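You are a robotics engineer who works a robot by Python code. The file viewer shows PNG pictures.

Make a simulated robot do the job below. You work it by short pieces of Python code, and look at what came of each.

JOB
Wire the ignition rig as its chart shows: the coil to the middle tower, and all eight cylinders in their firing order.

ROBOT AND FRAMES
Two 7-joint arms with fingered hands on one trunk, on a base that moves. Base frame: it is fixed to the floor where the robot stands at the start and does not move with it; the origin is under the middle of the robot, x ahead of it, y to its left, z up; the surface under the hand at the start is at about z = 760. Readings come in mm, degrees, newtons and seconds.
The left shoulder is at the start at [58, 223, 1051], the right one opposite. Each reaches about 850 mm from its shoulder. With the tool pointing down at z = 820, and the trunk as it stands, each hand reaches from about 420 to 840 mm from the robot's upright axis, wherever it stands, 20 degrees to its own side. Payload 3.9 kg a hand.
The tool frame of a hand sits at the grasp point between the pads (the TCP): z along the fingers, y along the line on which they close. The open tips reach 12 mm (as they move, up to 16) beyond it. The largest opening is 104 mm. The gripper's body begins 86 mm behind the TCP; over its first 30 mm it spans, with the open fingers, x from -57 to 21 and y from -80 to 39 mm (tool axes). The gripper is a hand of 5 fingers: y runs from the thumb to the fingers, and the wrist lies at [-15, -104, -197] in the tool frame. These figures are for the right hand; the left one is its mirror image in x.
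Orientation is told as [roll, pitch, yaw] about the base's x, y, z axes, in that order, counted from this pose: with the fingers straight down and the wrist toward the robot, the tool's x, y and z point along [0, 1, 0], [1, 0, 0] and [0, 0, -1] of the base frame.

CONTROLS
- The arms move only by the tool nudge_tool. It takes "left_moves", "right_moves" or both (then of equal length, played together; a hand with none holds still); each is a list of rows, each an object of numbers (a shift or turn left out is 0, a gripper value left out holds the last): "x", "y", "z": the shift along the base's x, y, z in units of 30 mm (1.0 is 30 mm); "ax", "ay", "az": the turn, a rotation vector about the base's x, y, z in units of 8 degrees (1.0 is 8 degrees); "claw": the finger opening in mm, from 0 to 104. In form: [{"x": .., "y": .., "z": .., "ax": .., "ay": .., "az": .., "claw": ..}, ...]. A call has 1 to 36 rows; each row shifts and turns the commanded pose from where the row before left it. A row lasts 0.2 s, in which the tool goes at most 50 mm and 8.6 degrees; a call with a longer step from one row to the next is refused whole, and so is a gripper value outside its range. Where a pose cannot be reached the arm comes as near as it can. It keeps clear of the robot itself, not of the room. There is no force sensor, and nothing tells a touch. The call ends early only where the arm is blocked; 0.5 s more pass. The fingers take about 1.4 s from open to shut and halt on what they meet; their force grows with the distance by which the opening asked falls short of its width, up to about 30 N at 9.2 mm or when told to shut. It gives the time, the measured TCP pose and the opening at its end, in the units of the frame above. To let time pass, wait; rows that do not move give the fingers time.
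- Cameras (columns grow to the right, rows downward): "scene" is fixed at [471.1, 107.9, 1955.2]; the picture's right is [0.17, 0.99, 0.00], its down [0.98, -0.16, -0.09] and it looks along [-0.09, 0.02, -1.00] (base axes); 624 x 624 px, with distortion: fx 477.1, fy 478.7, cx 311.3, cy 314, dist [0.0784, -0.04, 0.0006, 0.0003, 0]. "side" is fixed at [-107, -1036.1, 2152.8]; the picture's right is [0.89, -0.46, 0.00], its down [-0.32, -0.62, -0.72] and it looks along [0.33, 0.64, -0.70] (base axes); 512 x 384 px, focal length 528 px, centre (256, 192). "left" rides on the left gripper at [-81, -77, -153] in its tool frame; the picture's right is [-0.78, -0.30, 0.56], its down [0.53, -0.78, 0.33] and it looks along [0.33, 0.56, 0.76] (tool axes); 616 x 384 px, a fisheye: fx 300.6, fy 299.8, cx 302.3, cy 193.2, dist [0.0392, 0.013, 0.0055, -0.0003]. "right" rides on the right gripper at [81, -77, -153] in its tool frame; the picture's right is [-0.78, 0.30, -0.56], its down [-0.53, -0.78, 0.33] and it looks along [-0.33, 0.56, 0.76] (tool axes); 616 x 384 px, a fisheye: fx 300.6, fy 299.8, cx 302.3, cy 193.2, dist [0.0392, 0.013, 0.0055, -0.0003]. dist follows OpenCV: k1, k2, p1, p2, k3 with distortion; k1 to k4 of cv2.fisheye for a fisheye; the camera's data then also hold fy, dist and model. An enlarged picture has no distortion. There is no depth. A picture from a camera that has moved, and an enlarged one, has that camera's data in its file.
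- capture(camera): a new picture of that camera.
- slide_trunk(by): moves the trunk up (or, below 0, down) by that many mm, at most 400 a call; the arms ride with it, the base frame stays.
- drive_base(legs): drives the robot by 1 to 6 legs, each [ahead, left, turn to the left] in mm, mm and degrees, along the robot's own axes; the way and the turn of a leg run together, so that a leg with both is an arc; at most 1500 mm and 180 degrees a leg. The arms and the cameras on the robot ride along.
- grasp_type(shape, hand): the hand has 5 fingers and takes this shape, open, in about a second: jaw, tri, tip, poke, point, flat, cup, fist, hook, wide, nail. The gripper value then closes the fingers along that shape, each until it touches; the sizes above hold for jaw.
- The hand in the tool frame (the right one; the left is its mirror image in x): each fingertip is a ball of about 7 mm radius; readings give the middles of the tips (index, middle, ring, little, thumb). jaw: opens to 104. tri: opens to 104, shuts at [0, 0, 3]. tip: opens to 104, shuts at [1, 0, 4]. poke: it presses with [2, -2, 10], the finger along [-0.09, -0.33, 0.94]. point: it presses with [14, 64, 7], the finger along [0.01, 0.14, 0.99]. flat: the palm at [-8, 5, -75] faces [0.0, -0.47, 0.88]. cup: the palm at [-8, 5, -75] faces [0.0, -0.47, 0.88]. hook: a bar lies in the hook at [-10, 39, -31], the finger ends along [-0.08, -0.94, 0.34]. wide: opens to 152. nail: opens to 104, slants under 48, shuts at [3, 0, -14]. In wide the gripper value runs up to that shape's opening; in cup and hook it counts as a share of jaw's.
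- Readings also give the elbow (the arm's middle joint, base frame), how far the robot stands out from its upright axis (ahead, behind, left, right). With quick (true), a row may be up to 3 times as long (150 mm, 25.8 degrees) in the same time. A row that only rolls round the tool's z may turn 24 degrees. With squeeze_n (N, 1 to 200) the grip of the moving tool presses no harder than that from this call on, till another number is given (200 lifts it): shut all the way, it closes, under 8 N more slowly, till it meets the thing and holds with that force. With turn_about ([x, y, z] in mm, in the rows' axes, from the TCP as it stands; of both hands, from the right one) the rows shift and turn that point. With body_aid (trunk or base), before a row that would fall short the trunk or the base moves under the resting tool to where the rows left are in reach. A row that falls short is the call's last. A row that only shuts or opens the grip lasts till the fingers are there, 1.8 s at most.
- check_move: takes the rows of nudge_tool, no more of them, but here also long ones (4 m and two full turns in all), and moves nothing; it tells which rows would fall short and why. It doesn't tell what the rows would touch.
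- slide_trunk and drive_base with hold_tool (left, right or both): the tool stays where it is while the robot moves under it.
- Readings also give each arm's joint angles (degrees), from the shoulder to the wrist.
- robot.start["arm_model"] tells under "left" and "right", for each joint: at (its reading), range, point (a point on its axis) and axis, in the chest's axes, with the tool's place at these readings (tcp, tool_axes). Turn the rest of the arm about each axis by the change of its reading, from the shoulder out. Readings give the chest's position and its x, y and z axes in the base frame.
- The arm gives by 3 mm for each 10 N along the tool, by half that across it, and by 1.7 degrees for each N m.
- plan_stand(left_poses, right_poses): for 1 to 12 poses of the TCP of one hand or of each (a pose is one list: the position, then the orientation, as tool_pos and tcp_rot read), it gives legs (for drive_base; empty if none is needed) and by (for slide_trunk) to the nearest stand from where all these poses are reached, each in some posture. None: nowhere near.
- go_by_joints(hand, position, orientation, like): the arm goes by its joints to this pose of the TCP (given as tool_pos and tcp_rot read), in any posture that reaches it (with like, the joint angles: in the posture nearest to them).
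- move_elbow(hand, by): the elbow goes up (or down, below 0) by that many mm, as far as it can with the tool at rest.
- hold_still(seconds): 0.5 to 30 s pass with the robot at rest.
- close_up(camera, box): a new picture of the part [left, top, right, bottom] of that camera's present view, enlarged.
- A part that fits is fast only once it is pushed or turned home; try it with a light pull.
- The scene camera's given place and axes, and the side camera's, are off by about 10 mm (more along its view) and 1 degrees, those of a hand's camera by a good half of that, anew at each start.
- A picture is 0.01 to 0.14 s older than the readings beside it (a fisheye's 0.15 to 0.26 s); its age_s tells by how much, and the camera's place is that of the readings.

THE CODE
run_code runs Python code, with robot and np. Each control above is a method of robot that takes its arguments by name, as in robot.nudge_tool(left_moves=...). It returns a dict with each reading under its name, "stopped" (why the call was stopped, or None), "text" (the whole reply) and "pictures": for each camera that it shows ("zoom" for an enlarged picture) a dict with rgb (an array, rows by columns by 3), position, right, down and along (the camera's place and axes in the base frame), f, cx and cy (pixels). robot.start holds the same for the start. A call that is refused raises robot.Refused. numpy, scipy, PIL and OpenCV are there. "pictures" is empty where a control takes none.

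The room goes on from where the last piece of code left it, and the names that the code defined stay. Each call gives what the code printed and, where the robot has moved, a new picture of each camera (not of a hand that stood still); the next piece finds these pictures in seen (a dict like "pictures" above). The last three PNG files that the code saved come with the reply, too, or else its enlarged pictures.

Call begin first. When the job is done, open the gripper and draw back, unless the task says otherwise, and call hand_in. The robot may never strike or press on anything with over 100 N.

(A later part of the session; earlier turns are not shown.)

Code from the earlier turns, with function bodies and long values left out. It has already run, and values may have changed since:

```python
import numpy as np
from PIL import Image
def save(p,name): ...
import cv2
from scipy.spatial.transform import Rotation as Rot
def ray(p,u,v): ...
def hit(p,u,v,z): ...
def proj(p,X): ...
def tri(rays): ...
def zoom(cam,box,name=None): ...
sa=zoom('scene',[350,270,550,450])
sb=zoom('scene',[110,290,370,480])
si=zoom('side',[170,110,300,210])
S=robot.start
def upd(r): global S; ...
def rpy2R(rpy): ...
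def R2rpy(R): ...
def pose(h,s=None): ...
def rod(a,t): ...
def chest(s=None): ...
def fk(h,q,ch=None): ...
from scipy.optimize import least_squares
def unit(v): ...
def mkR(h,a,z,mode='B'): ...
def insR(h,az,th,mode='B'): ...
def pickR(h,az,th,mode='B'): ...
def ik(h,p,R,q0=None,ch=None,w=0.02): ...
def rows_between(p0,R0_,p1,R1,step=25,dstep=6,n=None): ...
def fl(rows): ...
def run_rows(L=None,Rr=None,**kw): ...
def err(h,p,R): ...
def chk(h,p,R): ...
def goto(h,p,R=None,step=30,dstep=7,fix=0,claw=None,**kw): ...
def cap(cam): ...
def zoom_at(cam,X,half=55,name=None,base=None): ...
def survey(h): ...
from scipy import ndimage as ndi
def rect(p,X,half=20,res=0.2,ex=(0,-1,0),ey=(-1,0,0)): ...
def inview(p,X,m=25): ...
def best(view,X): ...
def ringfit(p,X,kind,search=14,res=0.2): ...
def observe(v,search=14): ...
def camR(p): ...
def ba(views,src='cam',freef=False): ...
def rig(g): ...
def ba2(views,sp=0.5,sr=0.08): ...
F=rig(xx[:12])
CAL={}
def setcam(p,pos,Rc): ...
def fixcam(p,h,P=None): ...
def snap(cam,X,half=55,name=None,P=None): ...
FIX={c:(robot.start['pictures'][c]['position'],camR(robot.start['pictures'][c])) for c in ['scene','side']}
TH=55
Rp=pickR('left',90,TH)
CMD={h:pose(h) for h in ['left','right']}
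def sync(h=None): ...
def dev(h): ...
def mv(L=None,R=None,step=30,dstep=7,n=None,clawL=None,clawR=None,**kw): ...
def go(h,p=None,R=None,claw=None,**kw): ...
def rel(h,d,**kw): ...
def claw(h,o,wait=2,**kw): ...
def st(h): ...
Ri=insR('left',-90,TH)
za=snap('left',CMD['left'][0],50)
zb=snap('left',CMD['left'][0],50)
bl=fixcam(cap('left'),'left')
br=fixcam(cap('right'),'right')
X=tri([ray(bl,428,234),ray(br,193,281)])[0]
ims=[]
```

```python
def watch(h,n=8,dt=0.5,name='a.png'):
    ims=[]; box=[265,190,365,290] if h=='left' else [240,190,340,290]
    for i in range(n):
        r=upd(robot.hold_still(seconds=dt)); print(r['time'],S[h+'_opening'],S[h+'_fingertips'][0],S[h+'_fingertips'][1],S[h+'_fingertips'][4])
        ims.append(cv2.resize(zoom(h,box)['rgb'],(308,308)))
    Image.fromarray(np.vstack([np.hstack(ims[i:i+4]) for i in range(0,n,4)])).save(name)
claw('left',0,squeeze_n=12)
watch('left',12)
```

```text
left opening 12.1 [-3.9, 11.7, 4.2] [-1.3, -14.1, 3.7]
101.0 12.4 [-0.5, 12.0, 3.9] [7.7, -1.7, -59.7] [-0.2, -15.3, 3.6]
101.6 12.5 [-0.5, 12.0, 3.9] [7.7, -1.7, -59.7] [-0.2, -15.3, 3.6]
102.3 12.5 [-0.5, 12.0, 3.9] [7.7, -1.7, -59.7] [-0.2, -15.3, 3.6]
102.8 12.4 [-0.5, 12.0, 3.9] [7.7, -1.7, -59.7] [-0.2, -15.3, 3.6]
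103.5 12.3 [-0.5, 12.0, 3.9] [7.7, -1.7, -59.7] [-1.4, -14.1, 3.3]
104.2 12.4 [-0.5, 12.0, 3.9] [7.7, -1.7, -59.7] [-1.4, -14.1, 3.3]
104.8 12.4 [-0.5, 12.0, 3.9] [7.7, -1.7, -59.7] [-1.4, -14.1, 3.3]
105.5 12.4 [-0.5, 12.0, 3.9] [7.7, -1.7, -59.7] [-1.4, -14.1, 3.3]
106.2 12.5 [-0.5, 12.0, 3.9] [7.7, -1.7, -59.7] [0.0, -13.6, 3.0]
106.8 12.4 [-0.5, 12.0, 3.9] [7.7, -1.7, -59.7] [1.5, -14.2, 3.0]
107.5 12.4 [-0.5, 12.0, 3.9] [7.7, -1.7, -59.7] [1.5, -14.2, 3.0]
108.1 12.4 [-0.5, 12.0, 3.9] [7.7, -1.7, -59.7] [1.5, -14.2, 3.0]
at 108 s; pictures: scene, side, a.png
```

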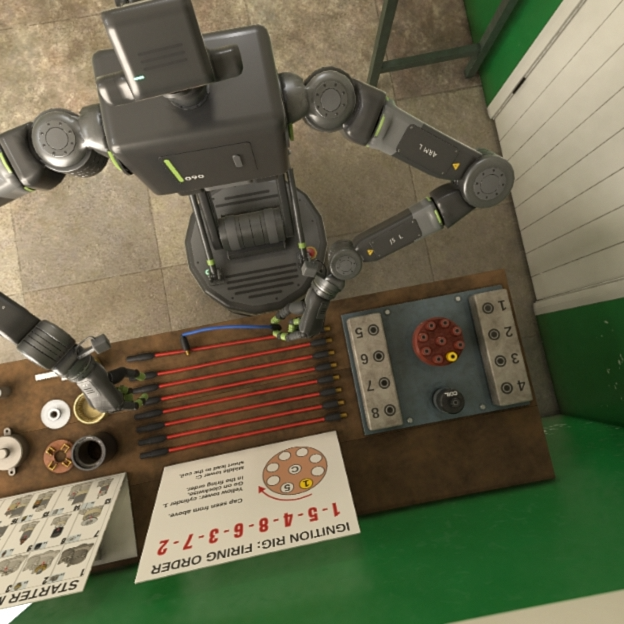

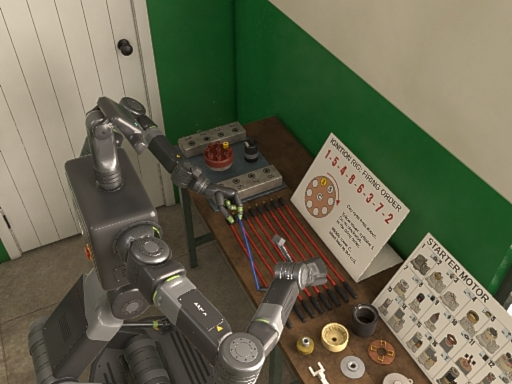

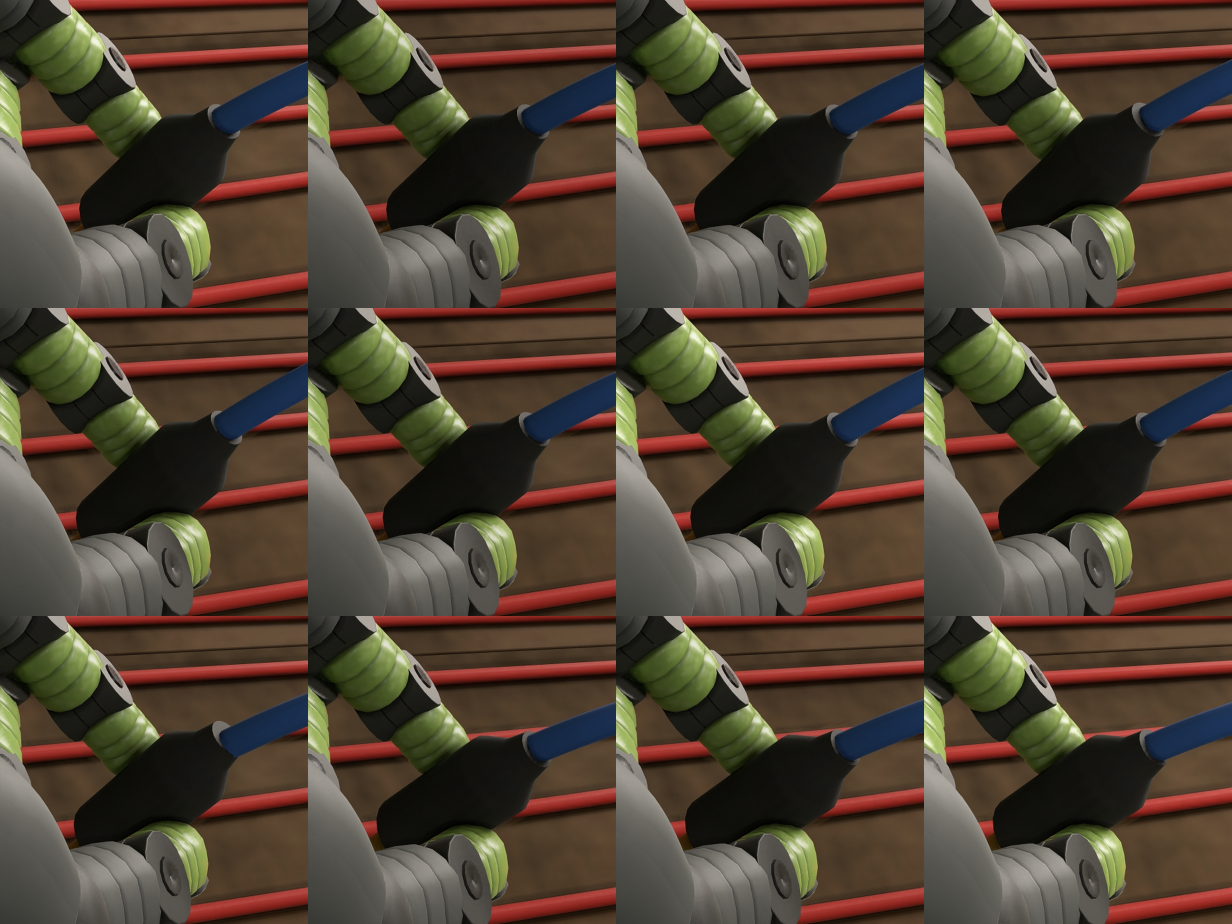

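```python
zoom('scene',[160,280,310,400],'a.png'); zoom('side',[200,190,300,310],'b.png'); zoom('left',[300,130,480,310],'c.png')
```

```text
at 111 s; pictures: a.png, b.png, c.png
```

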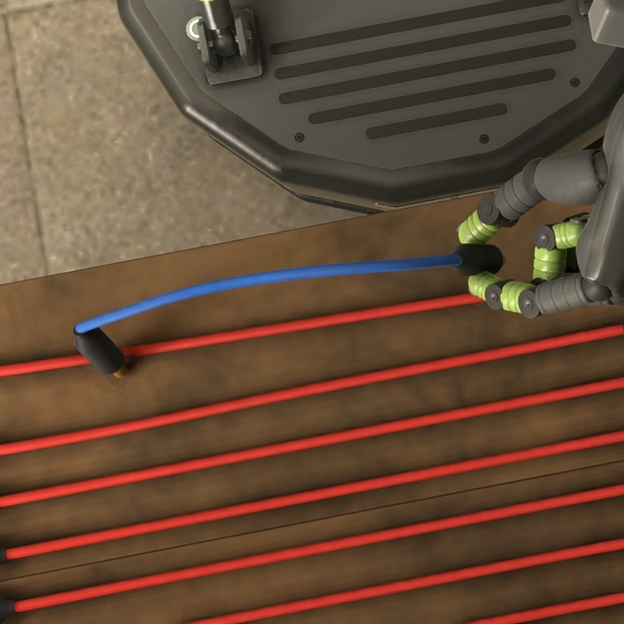

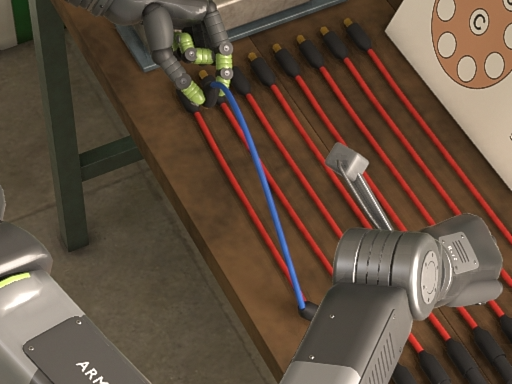

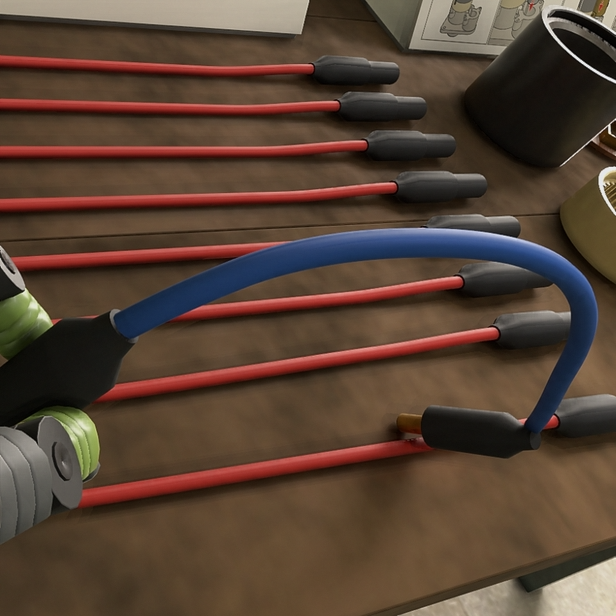

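```python
go('left',[362,110,860],rpy2R([-10,0,0]),step=15,dstep=5)
go('left',[352,150,810],Rp,step=15,dstep=5); st('left')
go('left',[352,150,780],Rp,step=8); st('left')
upd(robot.hold_still(seconds=0.5))
z=snap('left',CMD['left'][0],50,'a.png'); z=snap('right',[360,-180,770],70,'b.png')
```

```text
left cmd [352. 150. 810.] [35.  0. -0.] dev [ 0.1  0.6 -1.7] [-0.3 -0.2 -0.1] open 12.5 tips [-0.7, 12.6, 3.5] [-1.3, -14.0, 3.6] q [88, 17, -124, 124, 42, -108, 104] elb [340, 304, 1120]
left cmd [352. 150. 780.] [35.  0. -0.] dev [-0.6 -0.2 -0.7] [-0.3 -0.2 -0.1] open 12.2 tips [-0.7, 12.6, 3.5] [1.2, -12.7, 3.1] q [84, 16, -126, 120, 38, -106, 105] elb [339, 297, 1096]
at 122 s; pictures: scene, left, side, a.png, b.png
```

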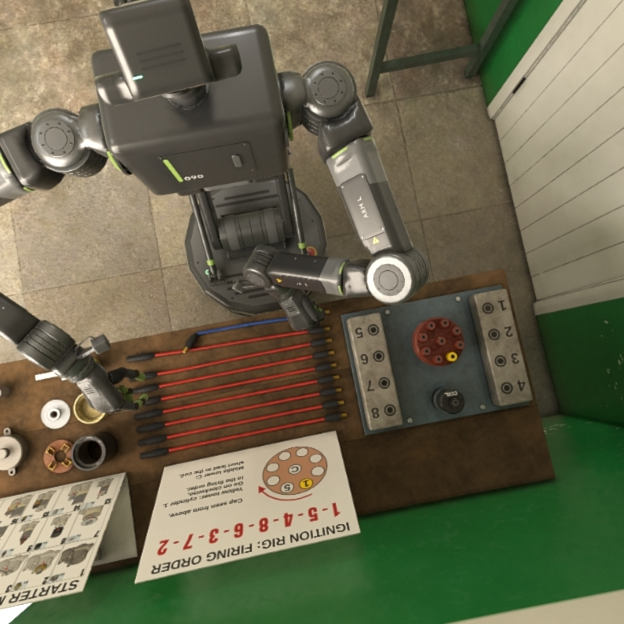

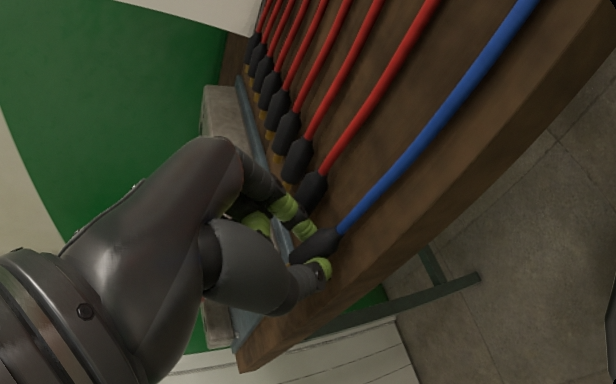

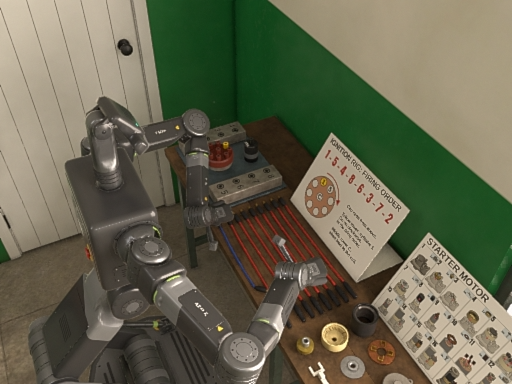

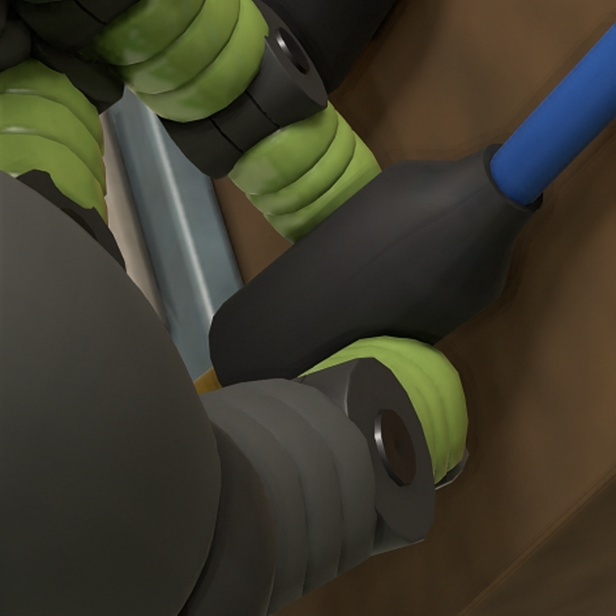

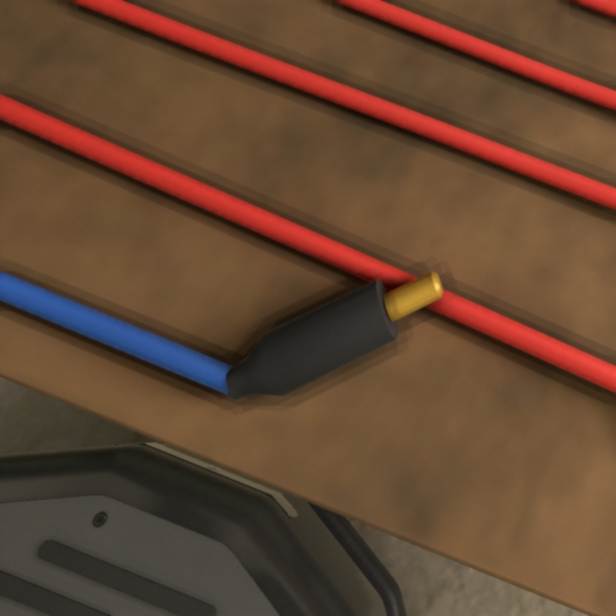

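```python
go('left',[355,155,775],Rp,step=4)
claw('left',28); rel('left',[0,0,70],step=15)
go('left',[365,170,880],pickR('left',90,80))
upd(robot.grasp_type(shape='tri',hand='left')); claw('left',28); st('left'); print(S['left_fingertips'])
z=snap('left',[355,155,769],70,'a.png'); im,P=rect(z,[355,155,769],40,0.1); Image.fromarray(im).save('b.png')
```

```text
left opening 28.9 [0.6, 20.8, 3.7] [0.5, -21.8, 2.0]
left opening 27.1 [-10.2, 21.5, 4.2] [-0.1, -22.1, 3.5]
left cmd [365. 170. 880.] [10.  0. -0.] dev [-1.5 -0.6  0.8] [-0.3 -0.4  0.1] open 27.1 tips [-10.2, 21.5, 4.2] [-0.1, -22.1, 3.5] q [100, 44, -118, 139, 39, -87, 101] elb [273, 440, 1179]
[[-10.2, 21.5, 4.2], [8.7, 20.9, 4.3], [25.4, -7.1, -54.3], [36.1, -7.5, -61.9], [-0.1, -22.1, 3.5]]
at 132 s; pictures: scene, left, side, a.png, b.png
```

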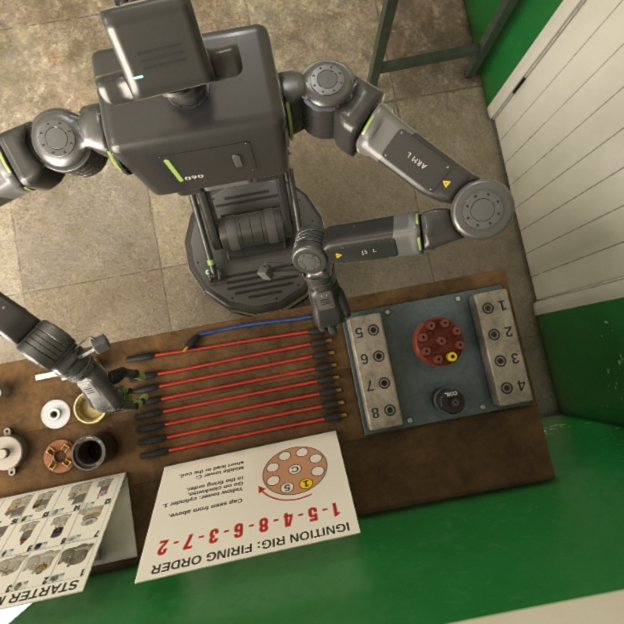

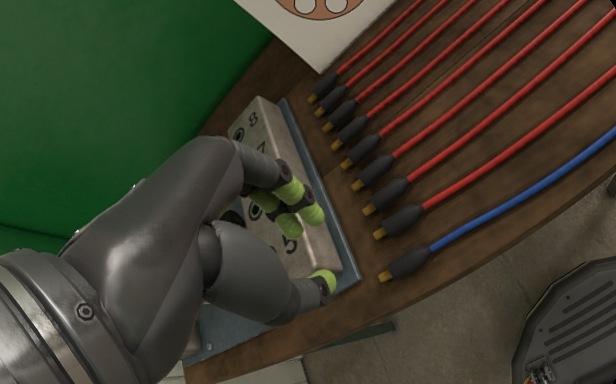

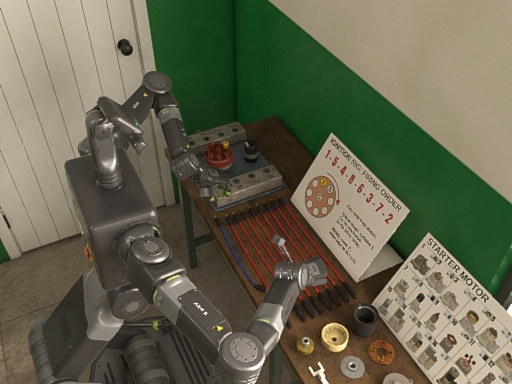

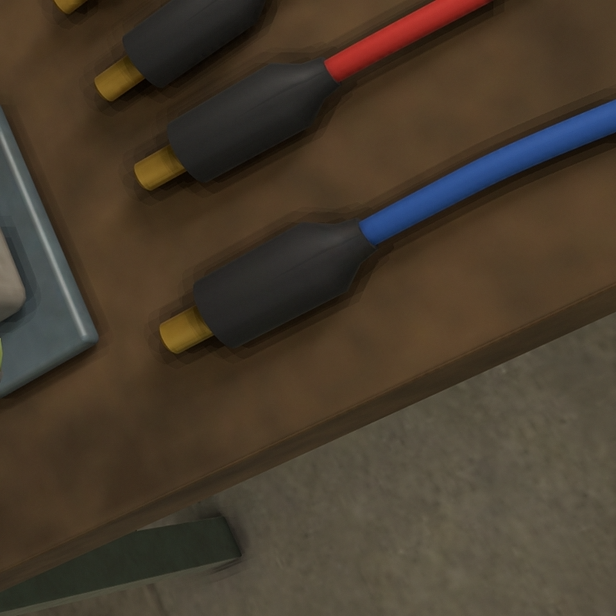

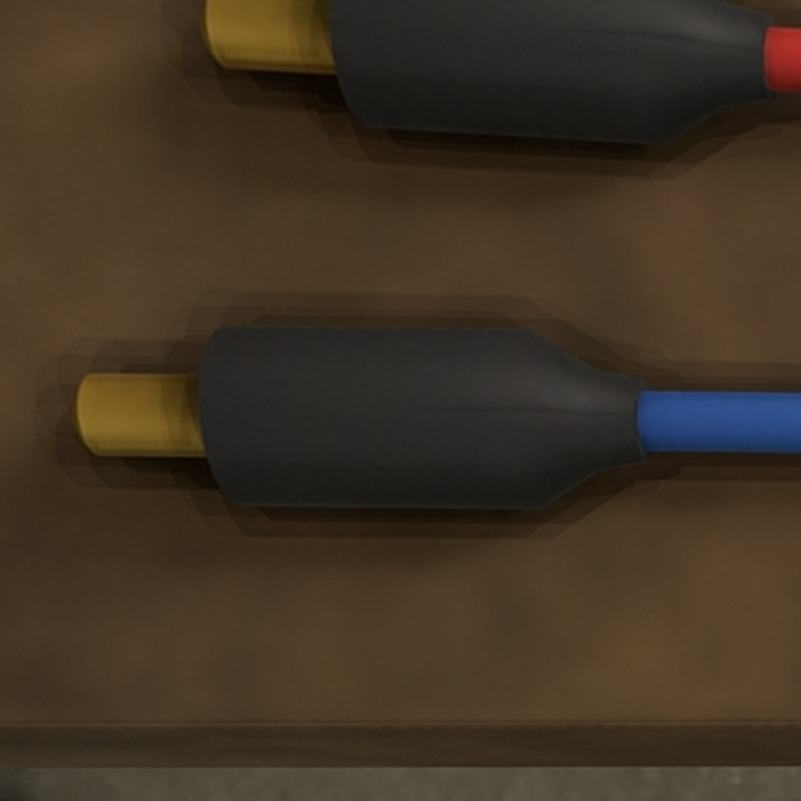

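```python
TH=65; Rp=pickR('left',90,TH)
# grip point: ball centres 3.7 along z; want at y=173.3-18
gp=np.array([353.4,155.3,770.8]); p=gp-Rp@np.array([0,0,3.7])
go('left',p+[0,0,20],Rp,step=20,claw=26); st('left')
go('left',p,Rp,step=5); st('left'); print(S['left_fingertips'])
claw('left',0,squeeze_n=15); print(S['left_fingertips'])
z=snap('left',CMD['left'][0],50,'b.png')
rel('left',[0,0,40],step=8); st('left')
watch('left',8)
```

```text
left cmd [353.4 153.7 794.2] [25.  0. -0.] dev [ 0.9  1.1 -0.8] [-0.3 -0.3  0.1] open 25.5 tips [-8.9, 19.6, 4.3] [0.2, -21.1, 2.8] q [88, 24, -126, 127, 34, -99, 107] elb [330, 347, 1119]
left cmd [353.4 153.7 774.2] [25.  0. -0.] dev [0.6 0.1 1.8] [-0.3 -0.8 -0. ] open 25.6 tips [-8.1, 18.9, 3.8] [0.2, -21.1, 2.8] q [86, 24, -127, 125, 32, -98, 108] elb [328, 342, 1104]
[[-8.1, 18.9, 3.8], [8.4, 20.3, 3.7], [25.4, -7.1, -54.3], [36.1, -7.5, -61.9], [0.2, -21.1, 2.8]]
left opening 10.0 [-8.5, 11.9, 4.7] [-0.1, -14.0, 3.3]
[[-8.5, 11.9, 4.7], [8.9, 10.8, 4.3], [24.7, -7.8, -58.1], [36.3, -8.1, -63.4], [-0.1, -14.0, 3.3]]
left cmd [353.4 153.7 814.2] [25.  0. -0.] dev [-0.   1.3  0.4] [-0.4 -0.3 -0. ] open 8.8 tips [-9.2, 11.2, 4.1] [0.2, -14.7, 2.9] q [90, 25, -124, 129, 37, -100, 106] elb [327, 346, 1135]
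138.6 8.8 [-9.2, 11.2, 4.1] [8.4, 9.9, 4.0] [0.2, -14.7, 2.9]
139.1 8.8 [-9.2, 11.2, 4.1] [8.4, 9.9, 4.0] [0.2, -14.7, 2.9]
139.6 8.8 [-9.2, 11.2, 4.1] [8.4, 9.9, 4.0] [0.2, -14.7, 2.9]
140.2 8.8 [-9.2, 11.2, 4.1] [8.4, 9.9, 4.0] [0.2, -14.7, 2.9]
140.7 8.8 [-9.2, 11.2, 4.1] [8.4, 9.9, 4.0] [0.2, -14.7, 2.9]
141.2 8.8 [-9.0, 12.0, 4.3] [8.4, 9.9, 4.0] [0.2, -14.7, 2.9]
141.7 8.8 [-9.0, 12.0, 4.3] [8.4, 9.9, 4.0] [0.2, -14.7, 2.9]
142.2 8.8 [-9.0, 12.0, 4.3] [8.4, 9.9, 4.0] [0.2, -14.7, 2.9]
at 142 s; pictures: scene, left, side, b.png, a.png
```

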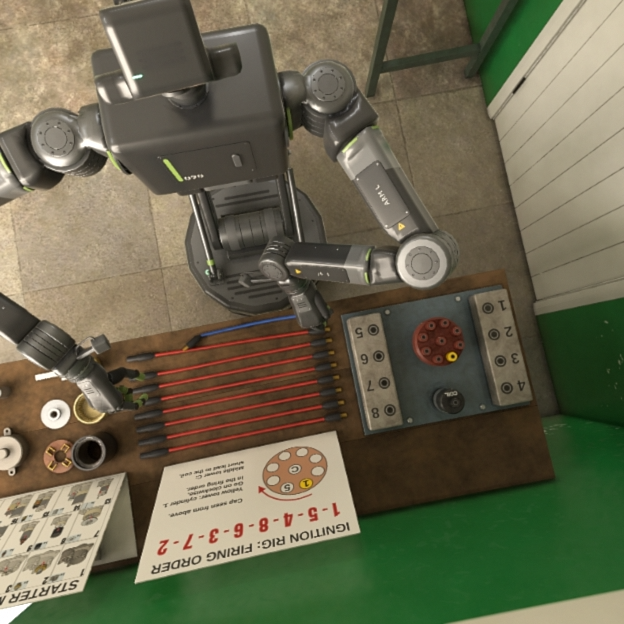

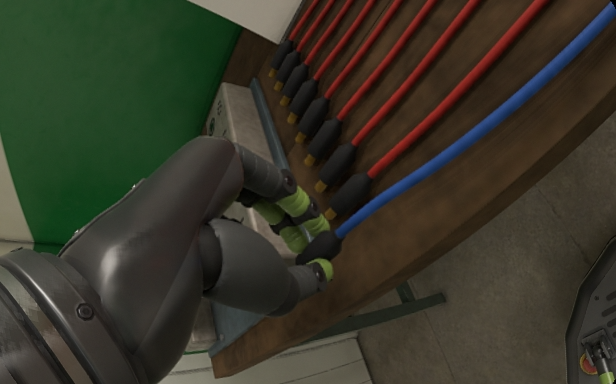

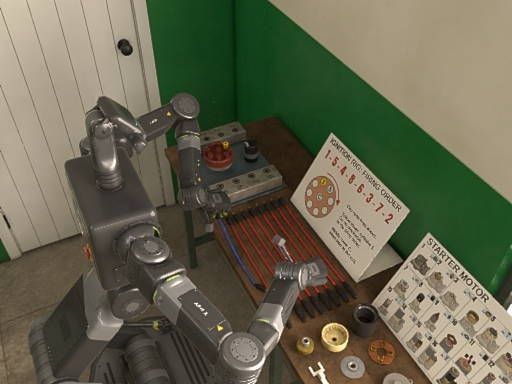

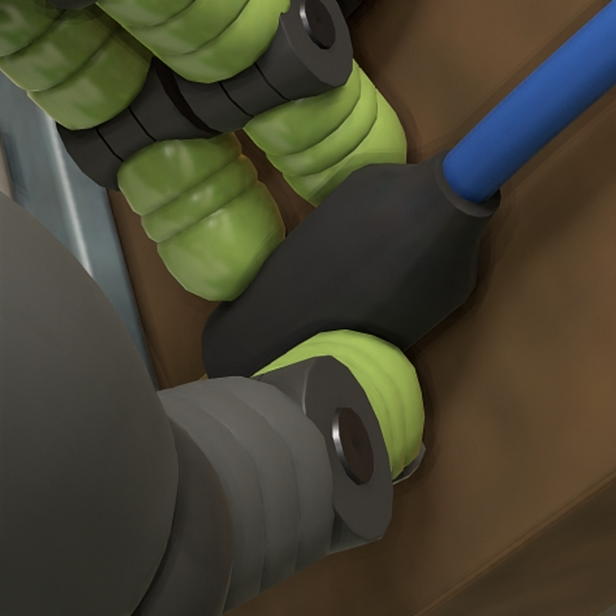

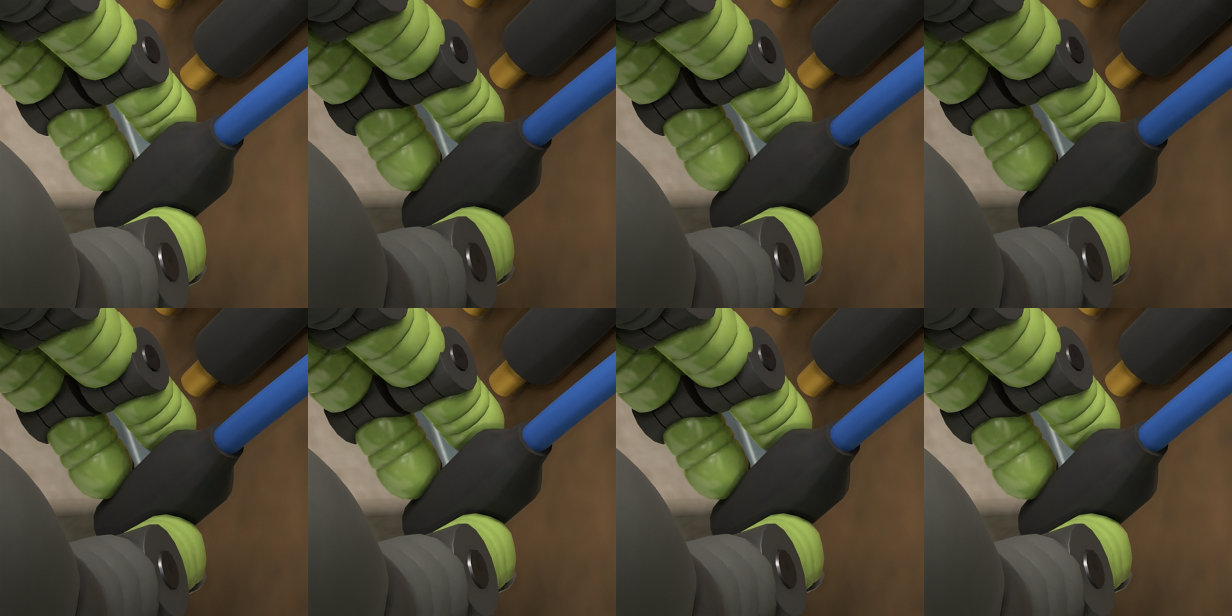

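```python
Ri=insR('left',-90,TH)
go('left',[380,150,900],rpy2R([-15,0,0]),step=15,dstep=5); st('left')
go('left',[430,150,1000],Ri,step=15,dstep=5); st('left')
watch('left',8)
zoom('side',[170,130,300,270],'c.png')
```

```text
left cmd [380. 150. 900.] [-15.   0.   0.] dev [-1.6 -0.2  0.7] [-0.4 -0.2  0.1] open 8.8 tips [-9.0, 12.0, 4.3] [0.2, -14.7, 2.9] q [97, 61, -113, 139, 36, -60, 100] elb [199, 499, 1164]
left cmd [ 430.  150. 1000.] [-65.   0.   0.] dev [-1.3  0.2  1.9] [-0.5  0.2  0.1] open 9.2 tips [-9.0, 12.0, 4.3] [-0.6, -14.2, 3.2] q [116, 73, -137, 123, 71, 5, 85] elb [128, 531, 1195]
147.5 9.2 [-9.0, 12.0, 4.3] [8.4, 9.9, 4.0] [-0.6, -14.2, 3.2]
148.2 9.2 [-9.0, 12.0, 4.3] [8.4, 9.9, 4.0] [-0.6, -14.2, 3.2]
148.8 9.2 [-9.0, 12.0, 4.3] [8.4, 9.9, 4.0] [-0.6, -14.2, 3.2]
149.7 9.2 [-9.0, 12.0, 4.3] [8.4, 9.9, 4.0] [-0.6, -14.2, 3.2]
150.2 9.2 [-9.0, 12.0, 4.3] [8.4, 9.9, 4.0] [-0.6, -14.2, 3.2]
150.7 9.2 [-9.0, 12.0, 4.3] [8.4, 9.9, 4.0] [-0.6, -14.2, 3.2]
151.2 9.2 [-9.0, 12.0, 4.3] [8.4, 9.9, 4.0] [-0.6, -14.2, 3.2]
151.8 9.2 [-9.0, 12.0, 4.3] [8.4, 9.9, 4.0] [-0.6, -14.2, 3.2]
at 152 s; pictures: scene, left, side, a.png, c.png
```

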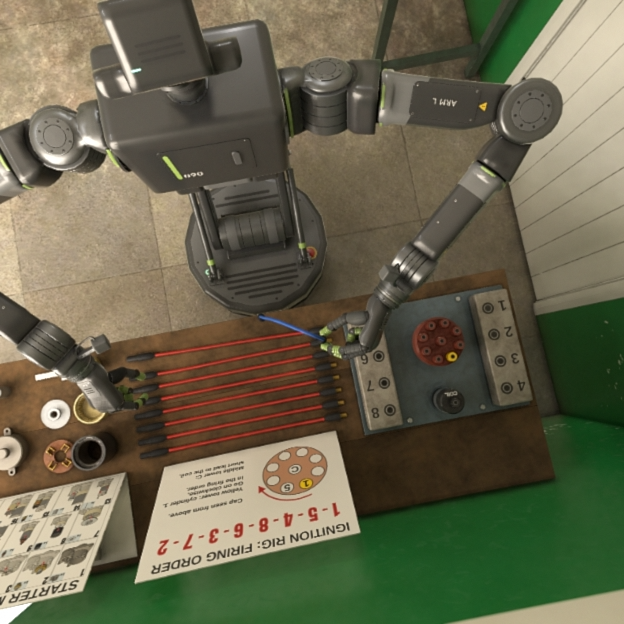

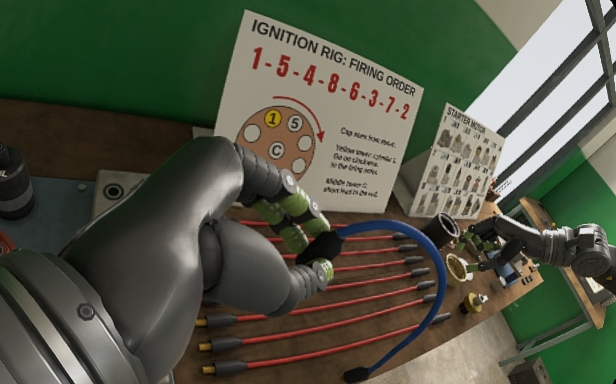

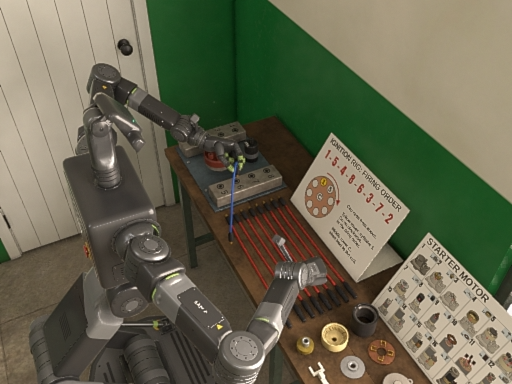

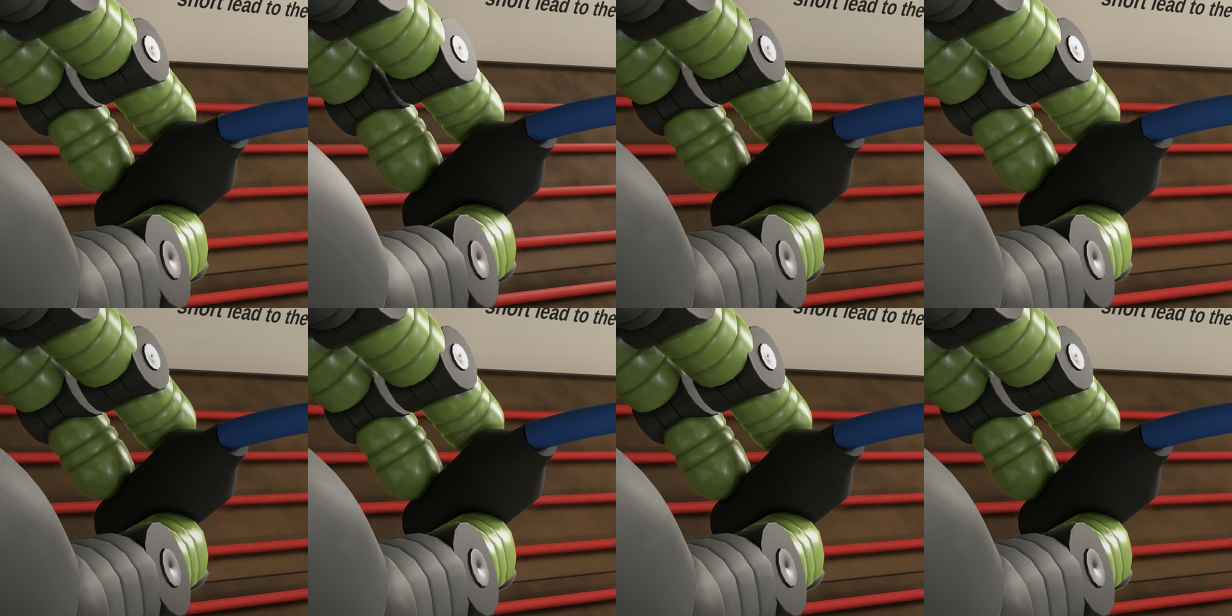

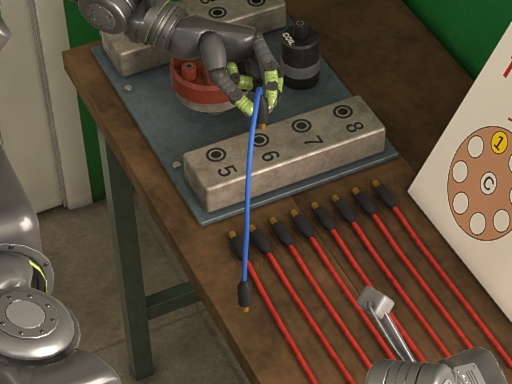

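```python
def pnp(obs,pos,Rc,sp=10,sr=1.0,sig=0.3):
    # obs: list of (X, dir in camera axes)
    Xs=np.array([o[0] for o in obs],float);D=np.array([o[1] for o in obs])
    def res(x):
        R=Rc@Rot.from_rotvec(np.radians(x[3:])).as_matrix(); d=D@R.T; w=Xs-(pos+x[:3]); e=w-(w*d).sum(1)[:,None]*d
        return np.r_[e.ravel()/sig,x[:3]/sp,x[3:]/sr]
    s=least_squares(res,np.zeros(6),loss='soft_l1'); x=s.x
    return pos+x[:3],Rc@Rot.from_rotvec(np.radians(x[3:])).as_matrix(),x,np.linalg.norm(s.fun[:-6].reshape(-1,3),axis=1)*sig
def dcam(p,u,v): return camR(p).T@ray(p,u,v)[1]
man_s={'w1':(433,149),'w2':(452,231),'w3':(471,314),'w4':(491,398),'w8':(126,470),'t1':(324,301),'C':(291,252),'coil':(333,445),'t5':(281,310),'t4':(243,284),'t8':(233,240),'t6':(258,204),'t3':(301,196),'t7':(338,220),'t2':(348,264)}
man_d={'w1':(90,128),'w2':(146,111),'w3':(202,94),'w8':(377,233),'w5':(200,293),'w6':(260,273),'t1':(220,129),'C':(192,149),'coil':(318,109)}
extra={'scene':[([350,190.6,769],dcam(sb,533,135)),([390.8,175,769],dcam(sb,525,175)),([422.5,175,769],dcam(sb,531,205)),([421.5,-332.6,769],dcam(sb,45,298)),([452.5,-332.6,769],dcam(sb,49,328))],'side':[]}
for cam,zz,man in (('scene',sa,man_s),('side',si,man_d)):
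    pos0,R0c=np.array(robot.start['pictures'][cam]['position']),camR(robot.start['pictures'][cam])
    pos,Rc,x,e=pnp([(F[k],dcam(zz,*uv)) for k,uv in man.items()]+extra[cam],pos0,R0c,sig=0.6); print(cam,x,e)
    z2_=setcam(zz,pos,Rc); obs=[]
    for k in man:
        o=ringfit(z2_,F[k],'w' if k[0]=='w' else 't',2)
        if o and o['n']>40: obs.append((F[k],dcam(z2_,*o['uv'])))
    if len(obs)>5: pos,Rc,x,e=pnp(obs+extra[cam],pos0,R0c,sig=0.3); print(cam,x,e)
    FIX[cam]=(pos,Rc)
def view(cam):
    b=cap(cam); return fixcam(b,cam) if cam in CAL else setcam(b,*FIX[cam])
bs,bd,bl=view('scene'),view('side'),view('left')
print(tri([ray(bs,260,316),ray(bd,230.5,239),ray(bl,355,375)]))
print(tri([ray(bs,323,340),ray(bd,236,163),ray(bl,338,235)]))
```

```text
scene [-3.2 -5.4  7.   0.7  0.6  1.3] [0.3 0.1 0.3 0.1 0.9 0.  0.5 0.4 0.5 0.5 0.5 0.7 0.7 0.2 0.2 1.7 1.8 1.7 0.6 0. ]
scene [ 0.6 -2.9  6.9  0.8  0.5  1.3] [0.4 0.2 0.3 0.6 0.9 0.  0.2 0.4 0.1 0.3 0.4 0.4 0.4 0.3 0.1 1.6 1.6 1.5 0.6 0.1]
side [ 1.6  1.   3.5  0.1  0.  -0.5] [0.1 0.5 0.3 0.4 0.2 0.4 0.6 0.8 0.6]
side [ 5.6 -0.2 -0.6  0.1 -0.1 -0.5] [0.  0.1 0.1 0.  0.1 0.  0.1 0. ]
(array([339.6,  13. , 832.1]), [2.55, 1.29, 1.37])
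(array([ 427.6,  143.4, 1024.5]), [2.45, 1.92, 2.5])
at 152 s; pictures: none, as the robot has not moved
```

```python
go('left',[520,230,1060],Ri,step=15)
upd(robot.grasp_type(shape='tri',hand='right'))
RiR=insR('right',90,TH)
print(chk('right',[440,-30,900],RiR).split('\n')[0])
go('right',[440,-30,900],RiR,claw=40,step=20); st('right'); st('left')
upd(robot.hold_still(seconds=2))
z=snap('right',[430,93,892],60,'a.png'); z=snap('left',[430,93,892],50,'b.png'); z=snap('scene',[430,93,892],50,'c.png')
```

```text
every row is in reach
right cmd [440. -30. 900.] [65.  0.  0.] dev [-1.1 -1.  -0.6] [-0.3 -0.4 -0. ] open 37.2 tips [8.2, 26.3, 4.1] [0.2, -28.5, 3.0] q [39, 51, -63, 118, -150, 21, -80] elb [163, -466, 987]
left cmd [ 520.  230. 1060.] [-65.   0.   0.] dev [ 1.6  1.5 -1. ] [-0.4  0.2  0.1] open 9.1 tips [-9.0, 12.0, 4.3] [-0.3, -14.8, 2.8] q [132, 65, -147, 100, 15, 24, 153] elb [152, 512, 1240]
at 161 s; pictures: scene, right, left, side, a.png, b.png, c.png
```

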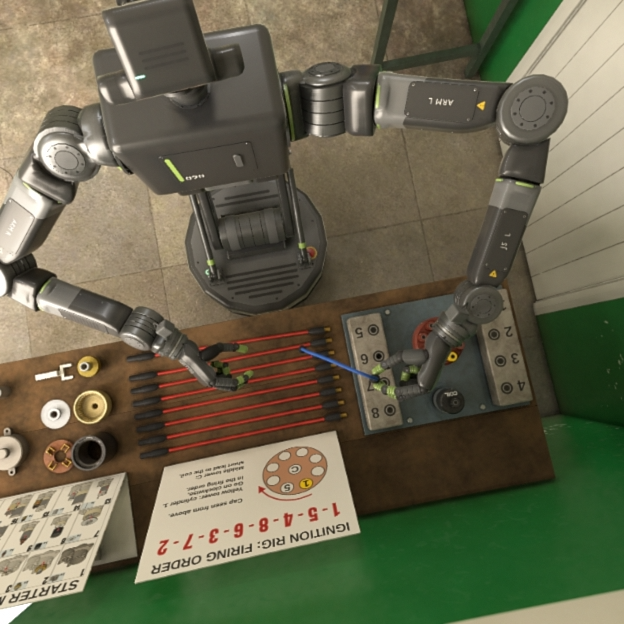

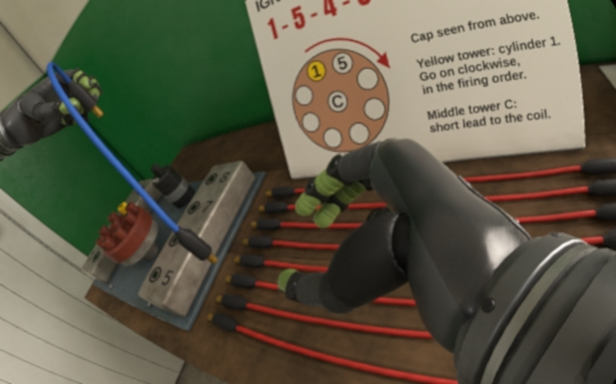

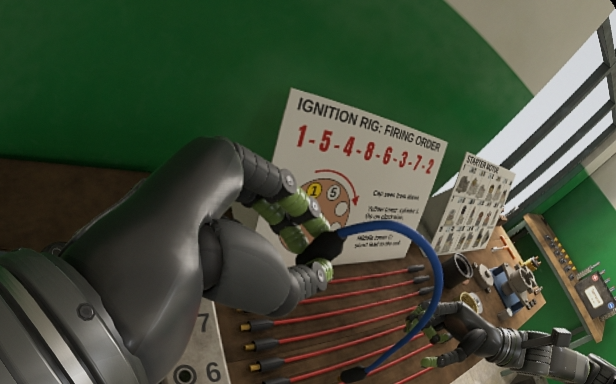

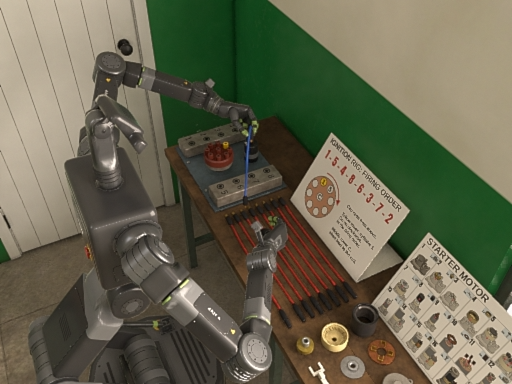

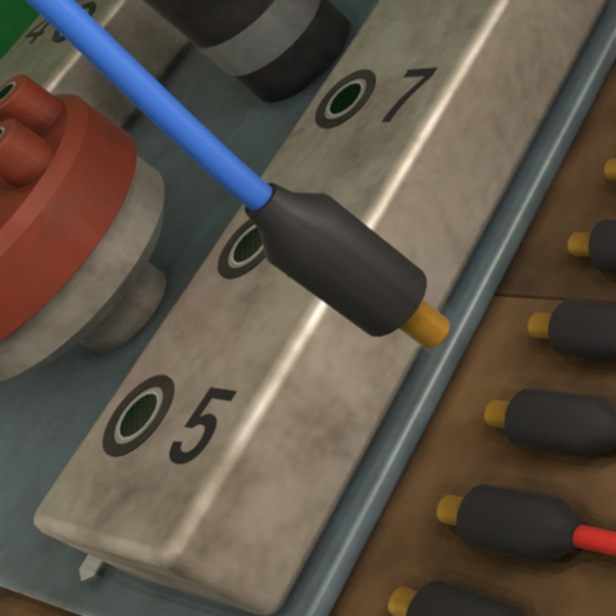

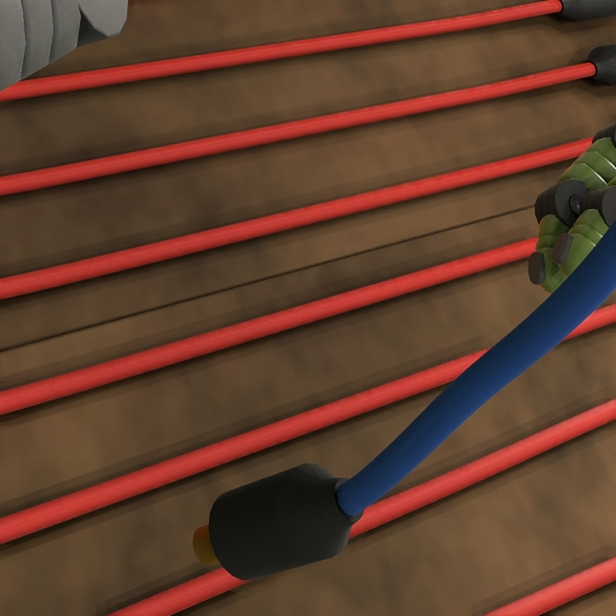

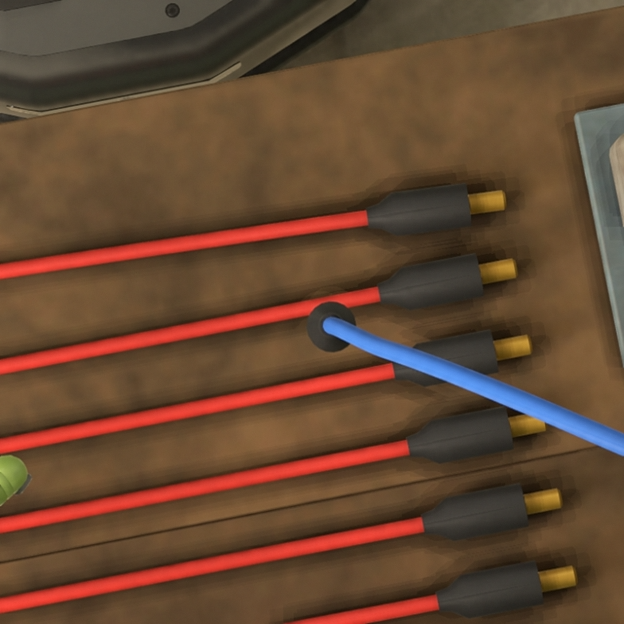

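```python
PROF={'pin':dict(tip=[(0,3.2),(0.8,4.0),(15,4.0)],boot=[(15,8.6),(45,8.6),(48,7.6),(51,5.7),(54,4.7),(57,4.25)],L=15),
      'stub':dict(tip=[(0,5.6),(1.2,6.75),(28,6.75)],boot=[(28,8.6),(58,8.6),(61,7.6),(64,5.7),(67,4.7),(70,4.25)],L=28)}
def frame(a):
    a=unit(a); u=unit(np.cross(a,[0.3,0.9,0.31] if abs(a@[0.3,0.9,0.31])<0.8 else [1,0,0])); return np.stack([u,np.cross(a,u),a],1)
def plugpts(kind,nphi=90):
    out=[]
    for part in ('tip','boot'):
        pr=np.array(PROF[kind][part],float); ss=np.unique(np.r_[pr[:,0],np.arange(pr[0,0],pr[-1,0],1.0)]); rr=np.interp(ss,pr[:,0],pr[:,1])
        ph=np.linspace(0,2*np.pi,nphi,endpoint=False)
        out.append(np.stack([rr[:,None]*np.cos(ph),rr[:,None]*np.sin(ph),-ss[:,None]+0*ph],2))
    return out
def handcaps(h,P=None):
    p,R=P or pose(h); t=np.array(S[h+'_fingertips'],float); C=[]
    th=t[4]; ch=[th,th+[0,-13,-20],np.array([0,-42,-48.]),np.array([0,-45,-80.])]
    for (a,b,r) in zip(ch[:-1],ch[1:],(9.5,12,20)): C.append((a,b,r))
    for i in (0,1):
        ch=[t[i],t[i]+[0,11,-16],t[i]+[0,22,-38],np.array([t[i][0],25,-80])]
        for (a,b,r) in zip(ch[:-1],ch[1:],(8,9,10)): C.append((a,b,r))
    return [(p+R@a,p+R@b,r) for a,b,r in C]
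def occluded(o,X,caps):
    occ=np.zeros(len(X),bool)
    for a,b,r in caps:
        for t in np.linspace(0,1,6):
            c=a+(b-a)*t; d=X-o; L=np.linalg.norm(d,axis=1); d=d/L[:,None]; s=d@(c-o)
            occ|=(np.linalg.norm(c-o-s[:,None]*d,axis=1)<r)&(s<L+1)&(s>0)
    return occ
from scipy.spatial import cKDTree
def silh(p,T,Rf,kind):
    parts=plugpts(kind); H,W=p['rgb'].shape[:2]; K=3
    uvs=[proj(p,(T+q.reshape(-1,3)@Rf.T)).reshape(q.shape[0],-1,2) for q in parts]
    alluv=np.vstack([u.reshape(-1,2) for u in uvs]); lo=alluv.min(0)-5; sz=np.ceil((alluv.max(0)-lo+5)*K).astype(int)
    m=np.zeros((sz[1],sz[0]),np.uint8)
    for u in uvs:
        for i in range(len(u)-1):
            cv2.fillConvexPoly(m,cv2.convexHull(np.round((np.vstack([u[i],u[i+1]])-lo)*K).astype(np.int32)),1)
    c=max(cv2.findContours(m,cv2.RETR_EXTERNAL,cv2.CHAIN_APPROX_NONE)[0],key=len)[:,0].astype(float)
    cs=ndi.gaussian_filter1d(c,6,axis=0,mode='wrap'); tg=np.roll(cs,-3,0)-np.roll(cs,3,0); nrm=np.stack([-tg[:,1],tg[:,0]],1); nrm/=np.linalg.norm(nrm,axis=1)[:,None]
    idx=np.arange(0,len(c),max(1,len(c)//160)); c=c[idx]; nrm=nrm[idx]
    t=np.round(c+nrm*4).astype(int)
    if m[t[:,1],t[:,0]].mean()>0.5: nrm=-nrm
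    loc=np.vstack([q.reshape(-1,3) for q in parts]); lab=np.r_[np.zeros(parts[0].size//3),np.ones(parts[1].size//3)]
    cc=c/K+lo; nb=cKDTree(alluv).query(cc,k=12)[1]
    j=nb[np.arange(len(cc)),(((alluv[nb]-cc[:,None])*nrm[:,None]).sum(2)-0.05*np.linalg.norm(alluv[nb]-cc[:,None],axis=2)).argmax(1)]
    return loc[j],alluv[j],nrm,lab[j]
def edges(p,T,Rf,kind,rng,caps):
    loc,uv,nrm,lab=silh(p,T,Rf,kind); X=T+loc@Rf.T; H,W=p['rgb'].shape[:2]
    ok=~occluded(np.array(p['position']),X,caps)&(uv.min(1)>3)&(uv[:,0]<W-3)&(uv[:,1]<H-3)&~((-loc[:,2]>PROF[kind]['L']+41.5)&(abs(np.hypot(loc[:,0],loc[:,1]))<4.3))
    pxmm=p['f']/((T-p['position'])@p['along']); r=max(2.5,rng*pxmm); ts=np.arange(-r-4,r+4.01,0.5)
    img=p.setdefault('_g',ndi.gaussian_filter(np.asarray(p['rgb']).astype(np.float32),(0.8,0.8,0)))
    Q=uv[:,None]+nrm[:,None]*ts[None,:,None]
    pr=np.stack([ndi.map_coordinates(img[...,c],[Q[...,1],Q[...,0]],order=1,mode='nearest') for c in range(3)],2)
    gr=np.linalg.norm(np.gradient(pr,axis=1),axis=2)*2
    inner=np.roll(pr,7,axis=1); mx=inner.max(2); mn=inner.min(2)
    isboot=(mx<105)&((mx-mn)<0.22*mx+5); ispin=(inner[...,0]>inner[...,2]*1.7)&(inner[...,1]>0.55*inner[...,0])&(inner[...,1]<0.95*inner[...,0])&(inner[...,2]<0.55*inner[...,1])
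    cls=np.where(((lab==0)&(kind=='pin'))[:,None],ispin,isboot)
    sc=np.minimum(gr,12)*0.7+0.3*np.minimum(gr,40); sc=sc*cls*(abs(ts)<=r)*(gr>=np.roll(gr,1,1))*(gr>=np.roll(gr,-1,1))*np.exp(-0.5*(ts/r)**2)
    k=sc.argmax(1); ii=np.arange(len(k)); ok&=sc[ii,k]>1.5; k=np.clip(k,1,len(ts)-2)
    g0,g1,g2=gr[ii,k-1],gr[ii,k],gr[ii,k+1]; off=ts[k]+0.25*np.clip((g0-g2)/np.minimum(g0-2*g1+g2,-1e-6),-1,1)
    return loc[ok],(uv+nrm*off[:,None])[ok],nrm[ok],pxmm,uv
def fitplug(pics,T,a,kind,caps=(),name='a.png',rngs=(3,2,1.2,0.7,0.5),prior=(20,30),capsl=None,quiet=False):
    T=np.array(T,float); Rf=frame(a); T0=T.copy(); a0=unit(a); L=PROF[kind]['L']+15
    for rng in rngs:
        E=[edges(p,T,Rf,kind,rng,caps if capsl is None else capsl[i]) for i,p in enumerate(pics)]
        def upd_(x):
            Rn=Rf@Rot.from_rotvec([x[3]/30,x[4]/30,0]).as_matrix(); return T-Rf[:,2]*L+x[:3]+Rn[:,2]*L,Rn
        def res(x):
            Tn,Rn=upd_(x); o=[((proj(p,Tn+e[0]@Rn.T)-e[1])*e[2]).sum(1)/e[3] if len(e[0]) else np.zeros(0) for p,e in zip(pics,E)]
            return np.r_[np.concatenate(o),(Tn-Rn[:,2]*L-T0+a0*L)/prior[0]*0.6,np.degrees(Rn[:,2]-a0)/prior[1]*0.6]
        s=least_squares(res,np.zeros(5),loss='cauchy',f_scale=max(0.12,rng/4)); T,Rf=upd_(s.x)
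    ims=[]
    for p,e in zip(pics,E):
        im=np.clip(255*(np.asarray(p['rgb'])/255.)**0.75,0,255).astype(np.uint8).copy(); uv=silh(p,T,Rf,kind)[1]
        c=uv.mean(0); hs=max(60,0.75*np.ptp(uv,axis=0).max()); M=np.array([[240/hs,0,240-c[0]*240/hs],[0,240/hs,240-c[1]*240/hs]]); im=cv2.warpAffine(im,M,(480,480),flags=cv2.INTER_CUBIC)
        for q in uv: cv2.circle(im,tuple(np.round(M@np.r_[q,1]).astype(int).tolist()),1,(0,255,255),-1)
        for q in e[1]: cv2.circle(im,tuple(np.round(M@np.r_[q,1]).astype(int).tolist()),1,(255,0,255),-1)
        ims.append(im)
    if name: Image.fromarray(np.hstack(ims)).save(name)
    r=s.fun[:-6]
    if not quiet: print('tip',T,'axis',np.round(Rf[:,2],3).tolist(),'n',[len(e[0]) for e in E],'med',np.median(abs(r)).round(2),'inl',(abs(r)<0.3).mean().round(2))
    return T,Rf[:,2]
zr=snap('right',[430,93,892],60); zl=snap('left',[430,93,892],50); zs=snap('scene',[430,93,892],50)
Tp=tri([ray(zr,436,332),ray(zl,205,547)]); Jp=tri([ray(zr,261,198),ray(zl,348,497),ray(zs,331,326)]); print(Tp,Jp)
T,a=fitplug([zr,zl],Tp[0],Tp[0]-Jp[0],'pin')
```

```text
(array([434.9,  97.1, 861. ]), [0.48, 0.48]) (array([435.6,  97.4, 916.2]), [0.27, 0.39, 0.44])
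tip [435.2  97.2 860.4] axis [0.006, 0.018, -1.0] n [142, 118] med 0.14 inl 0.74
at 161 s; pictures: a.png
```

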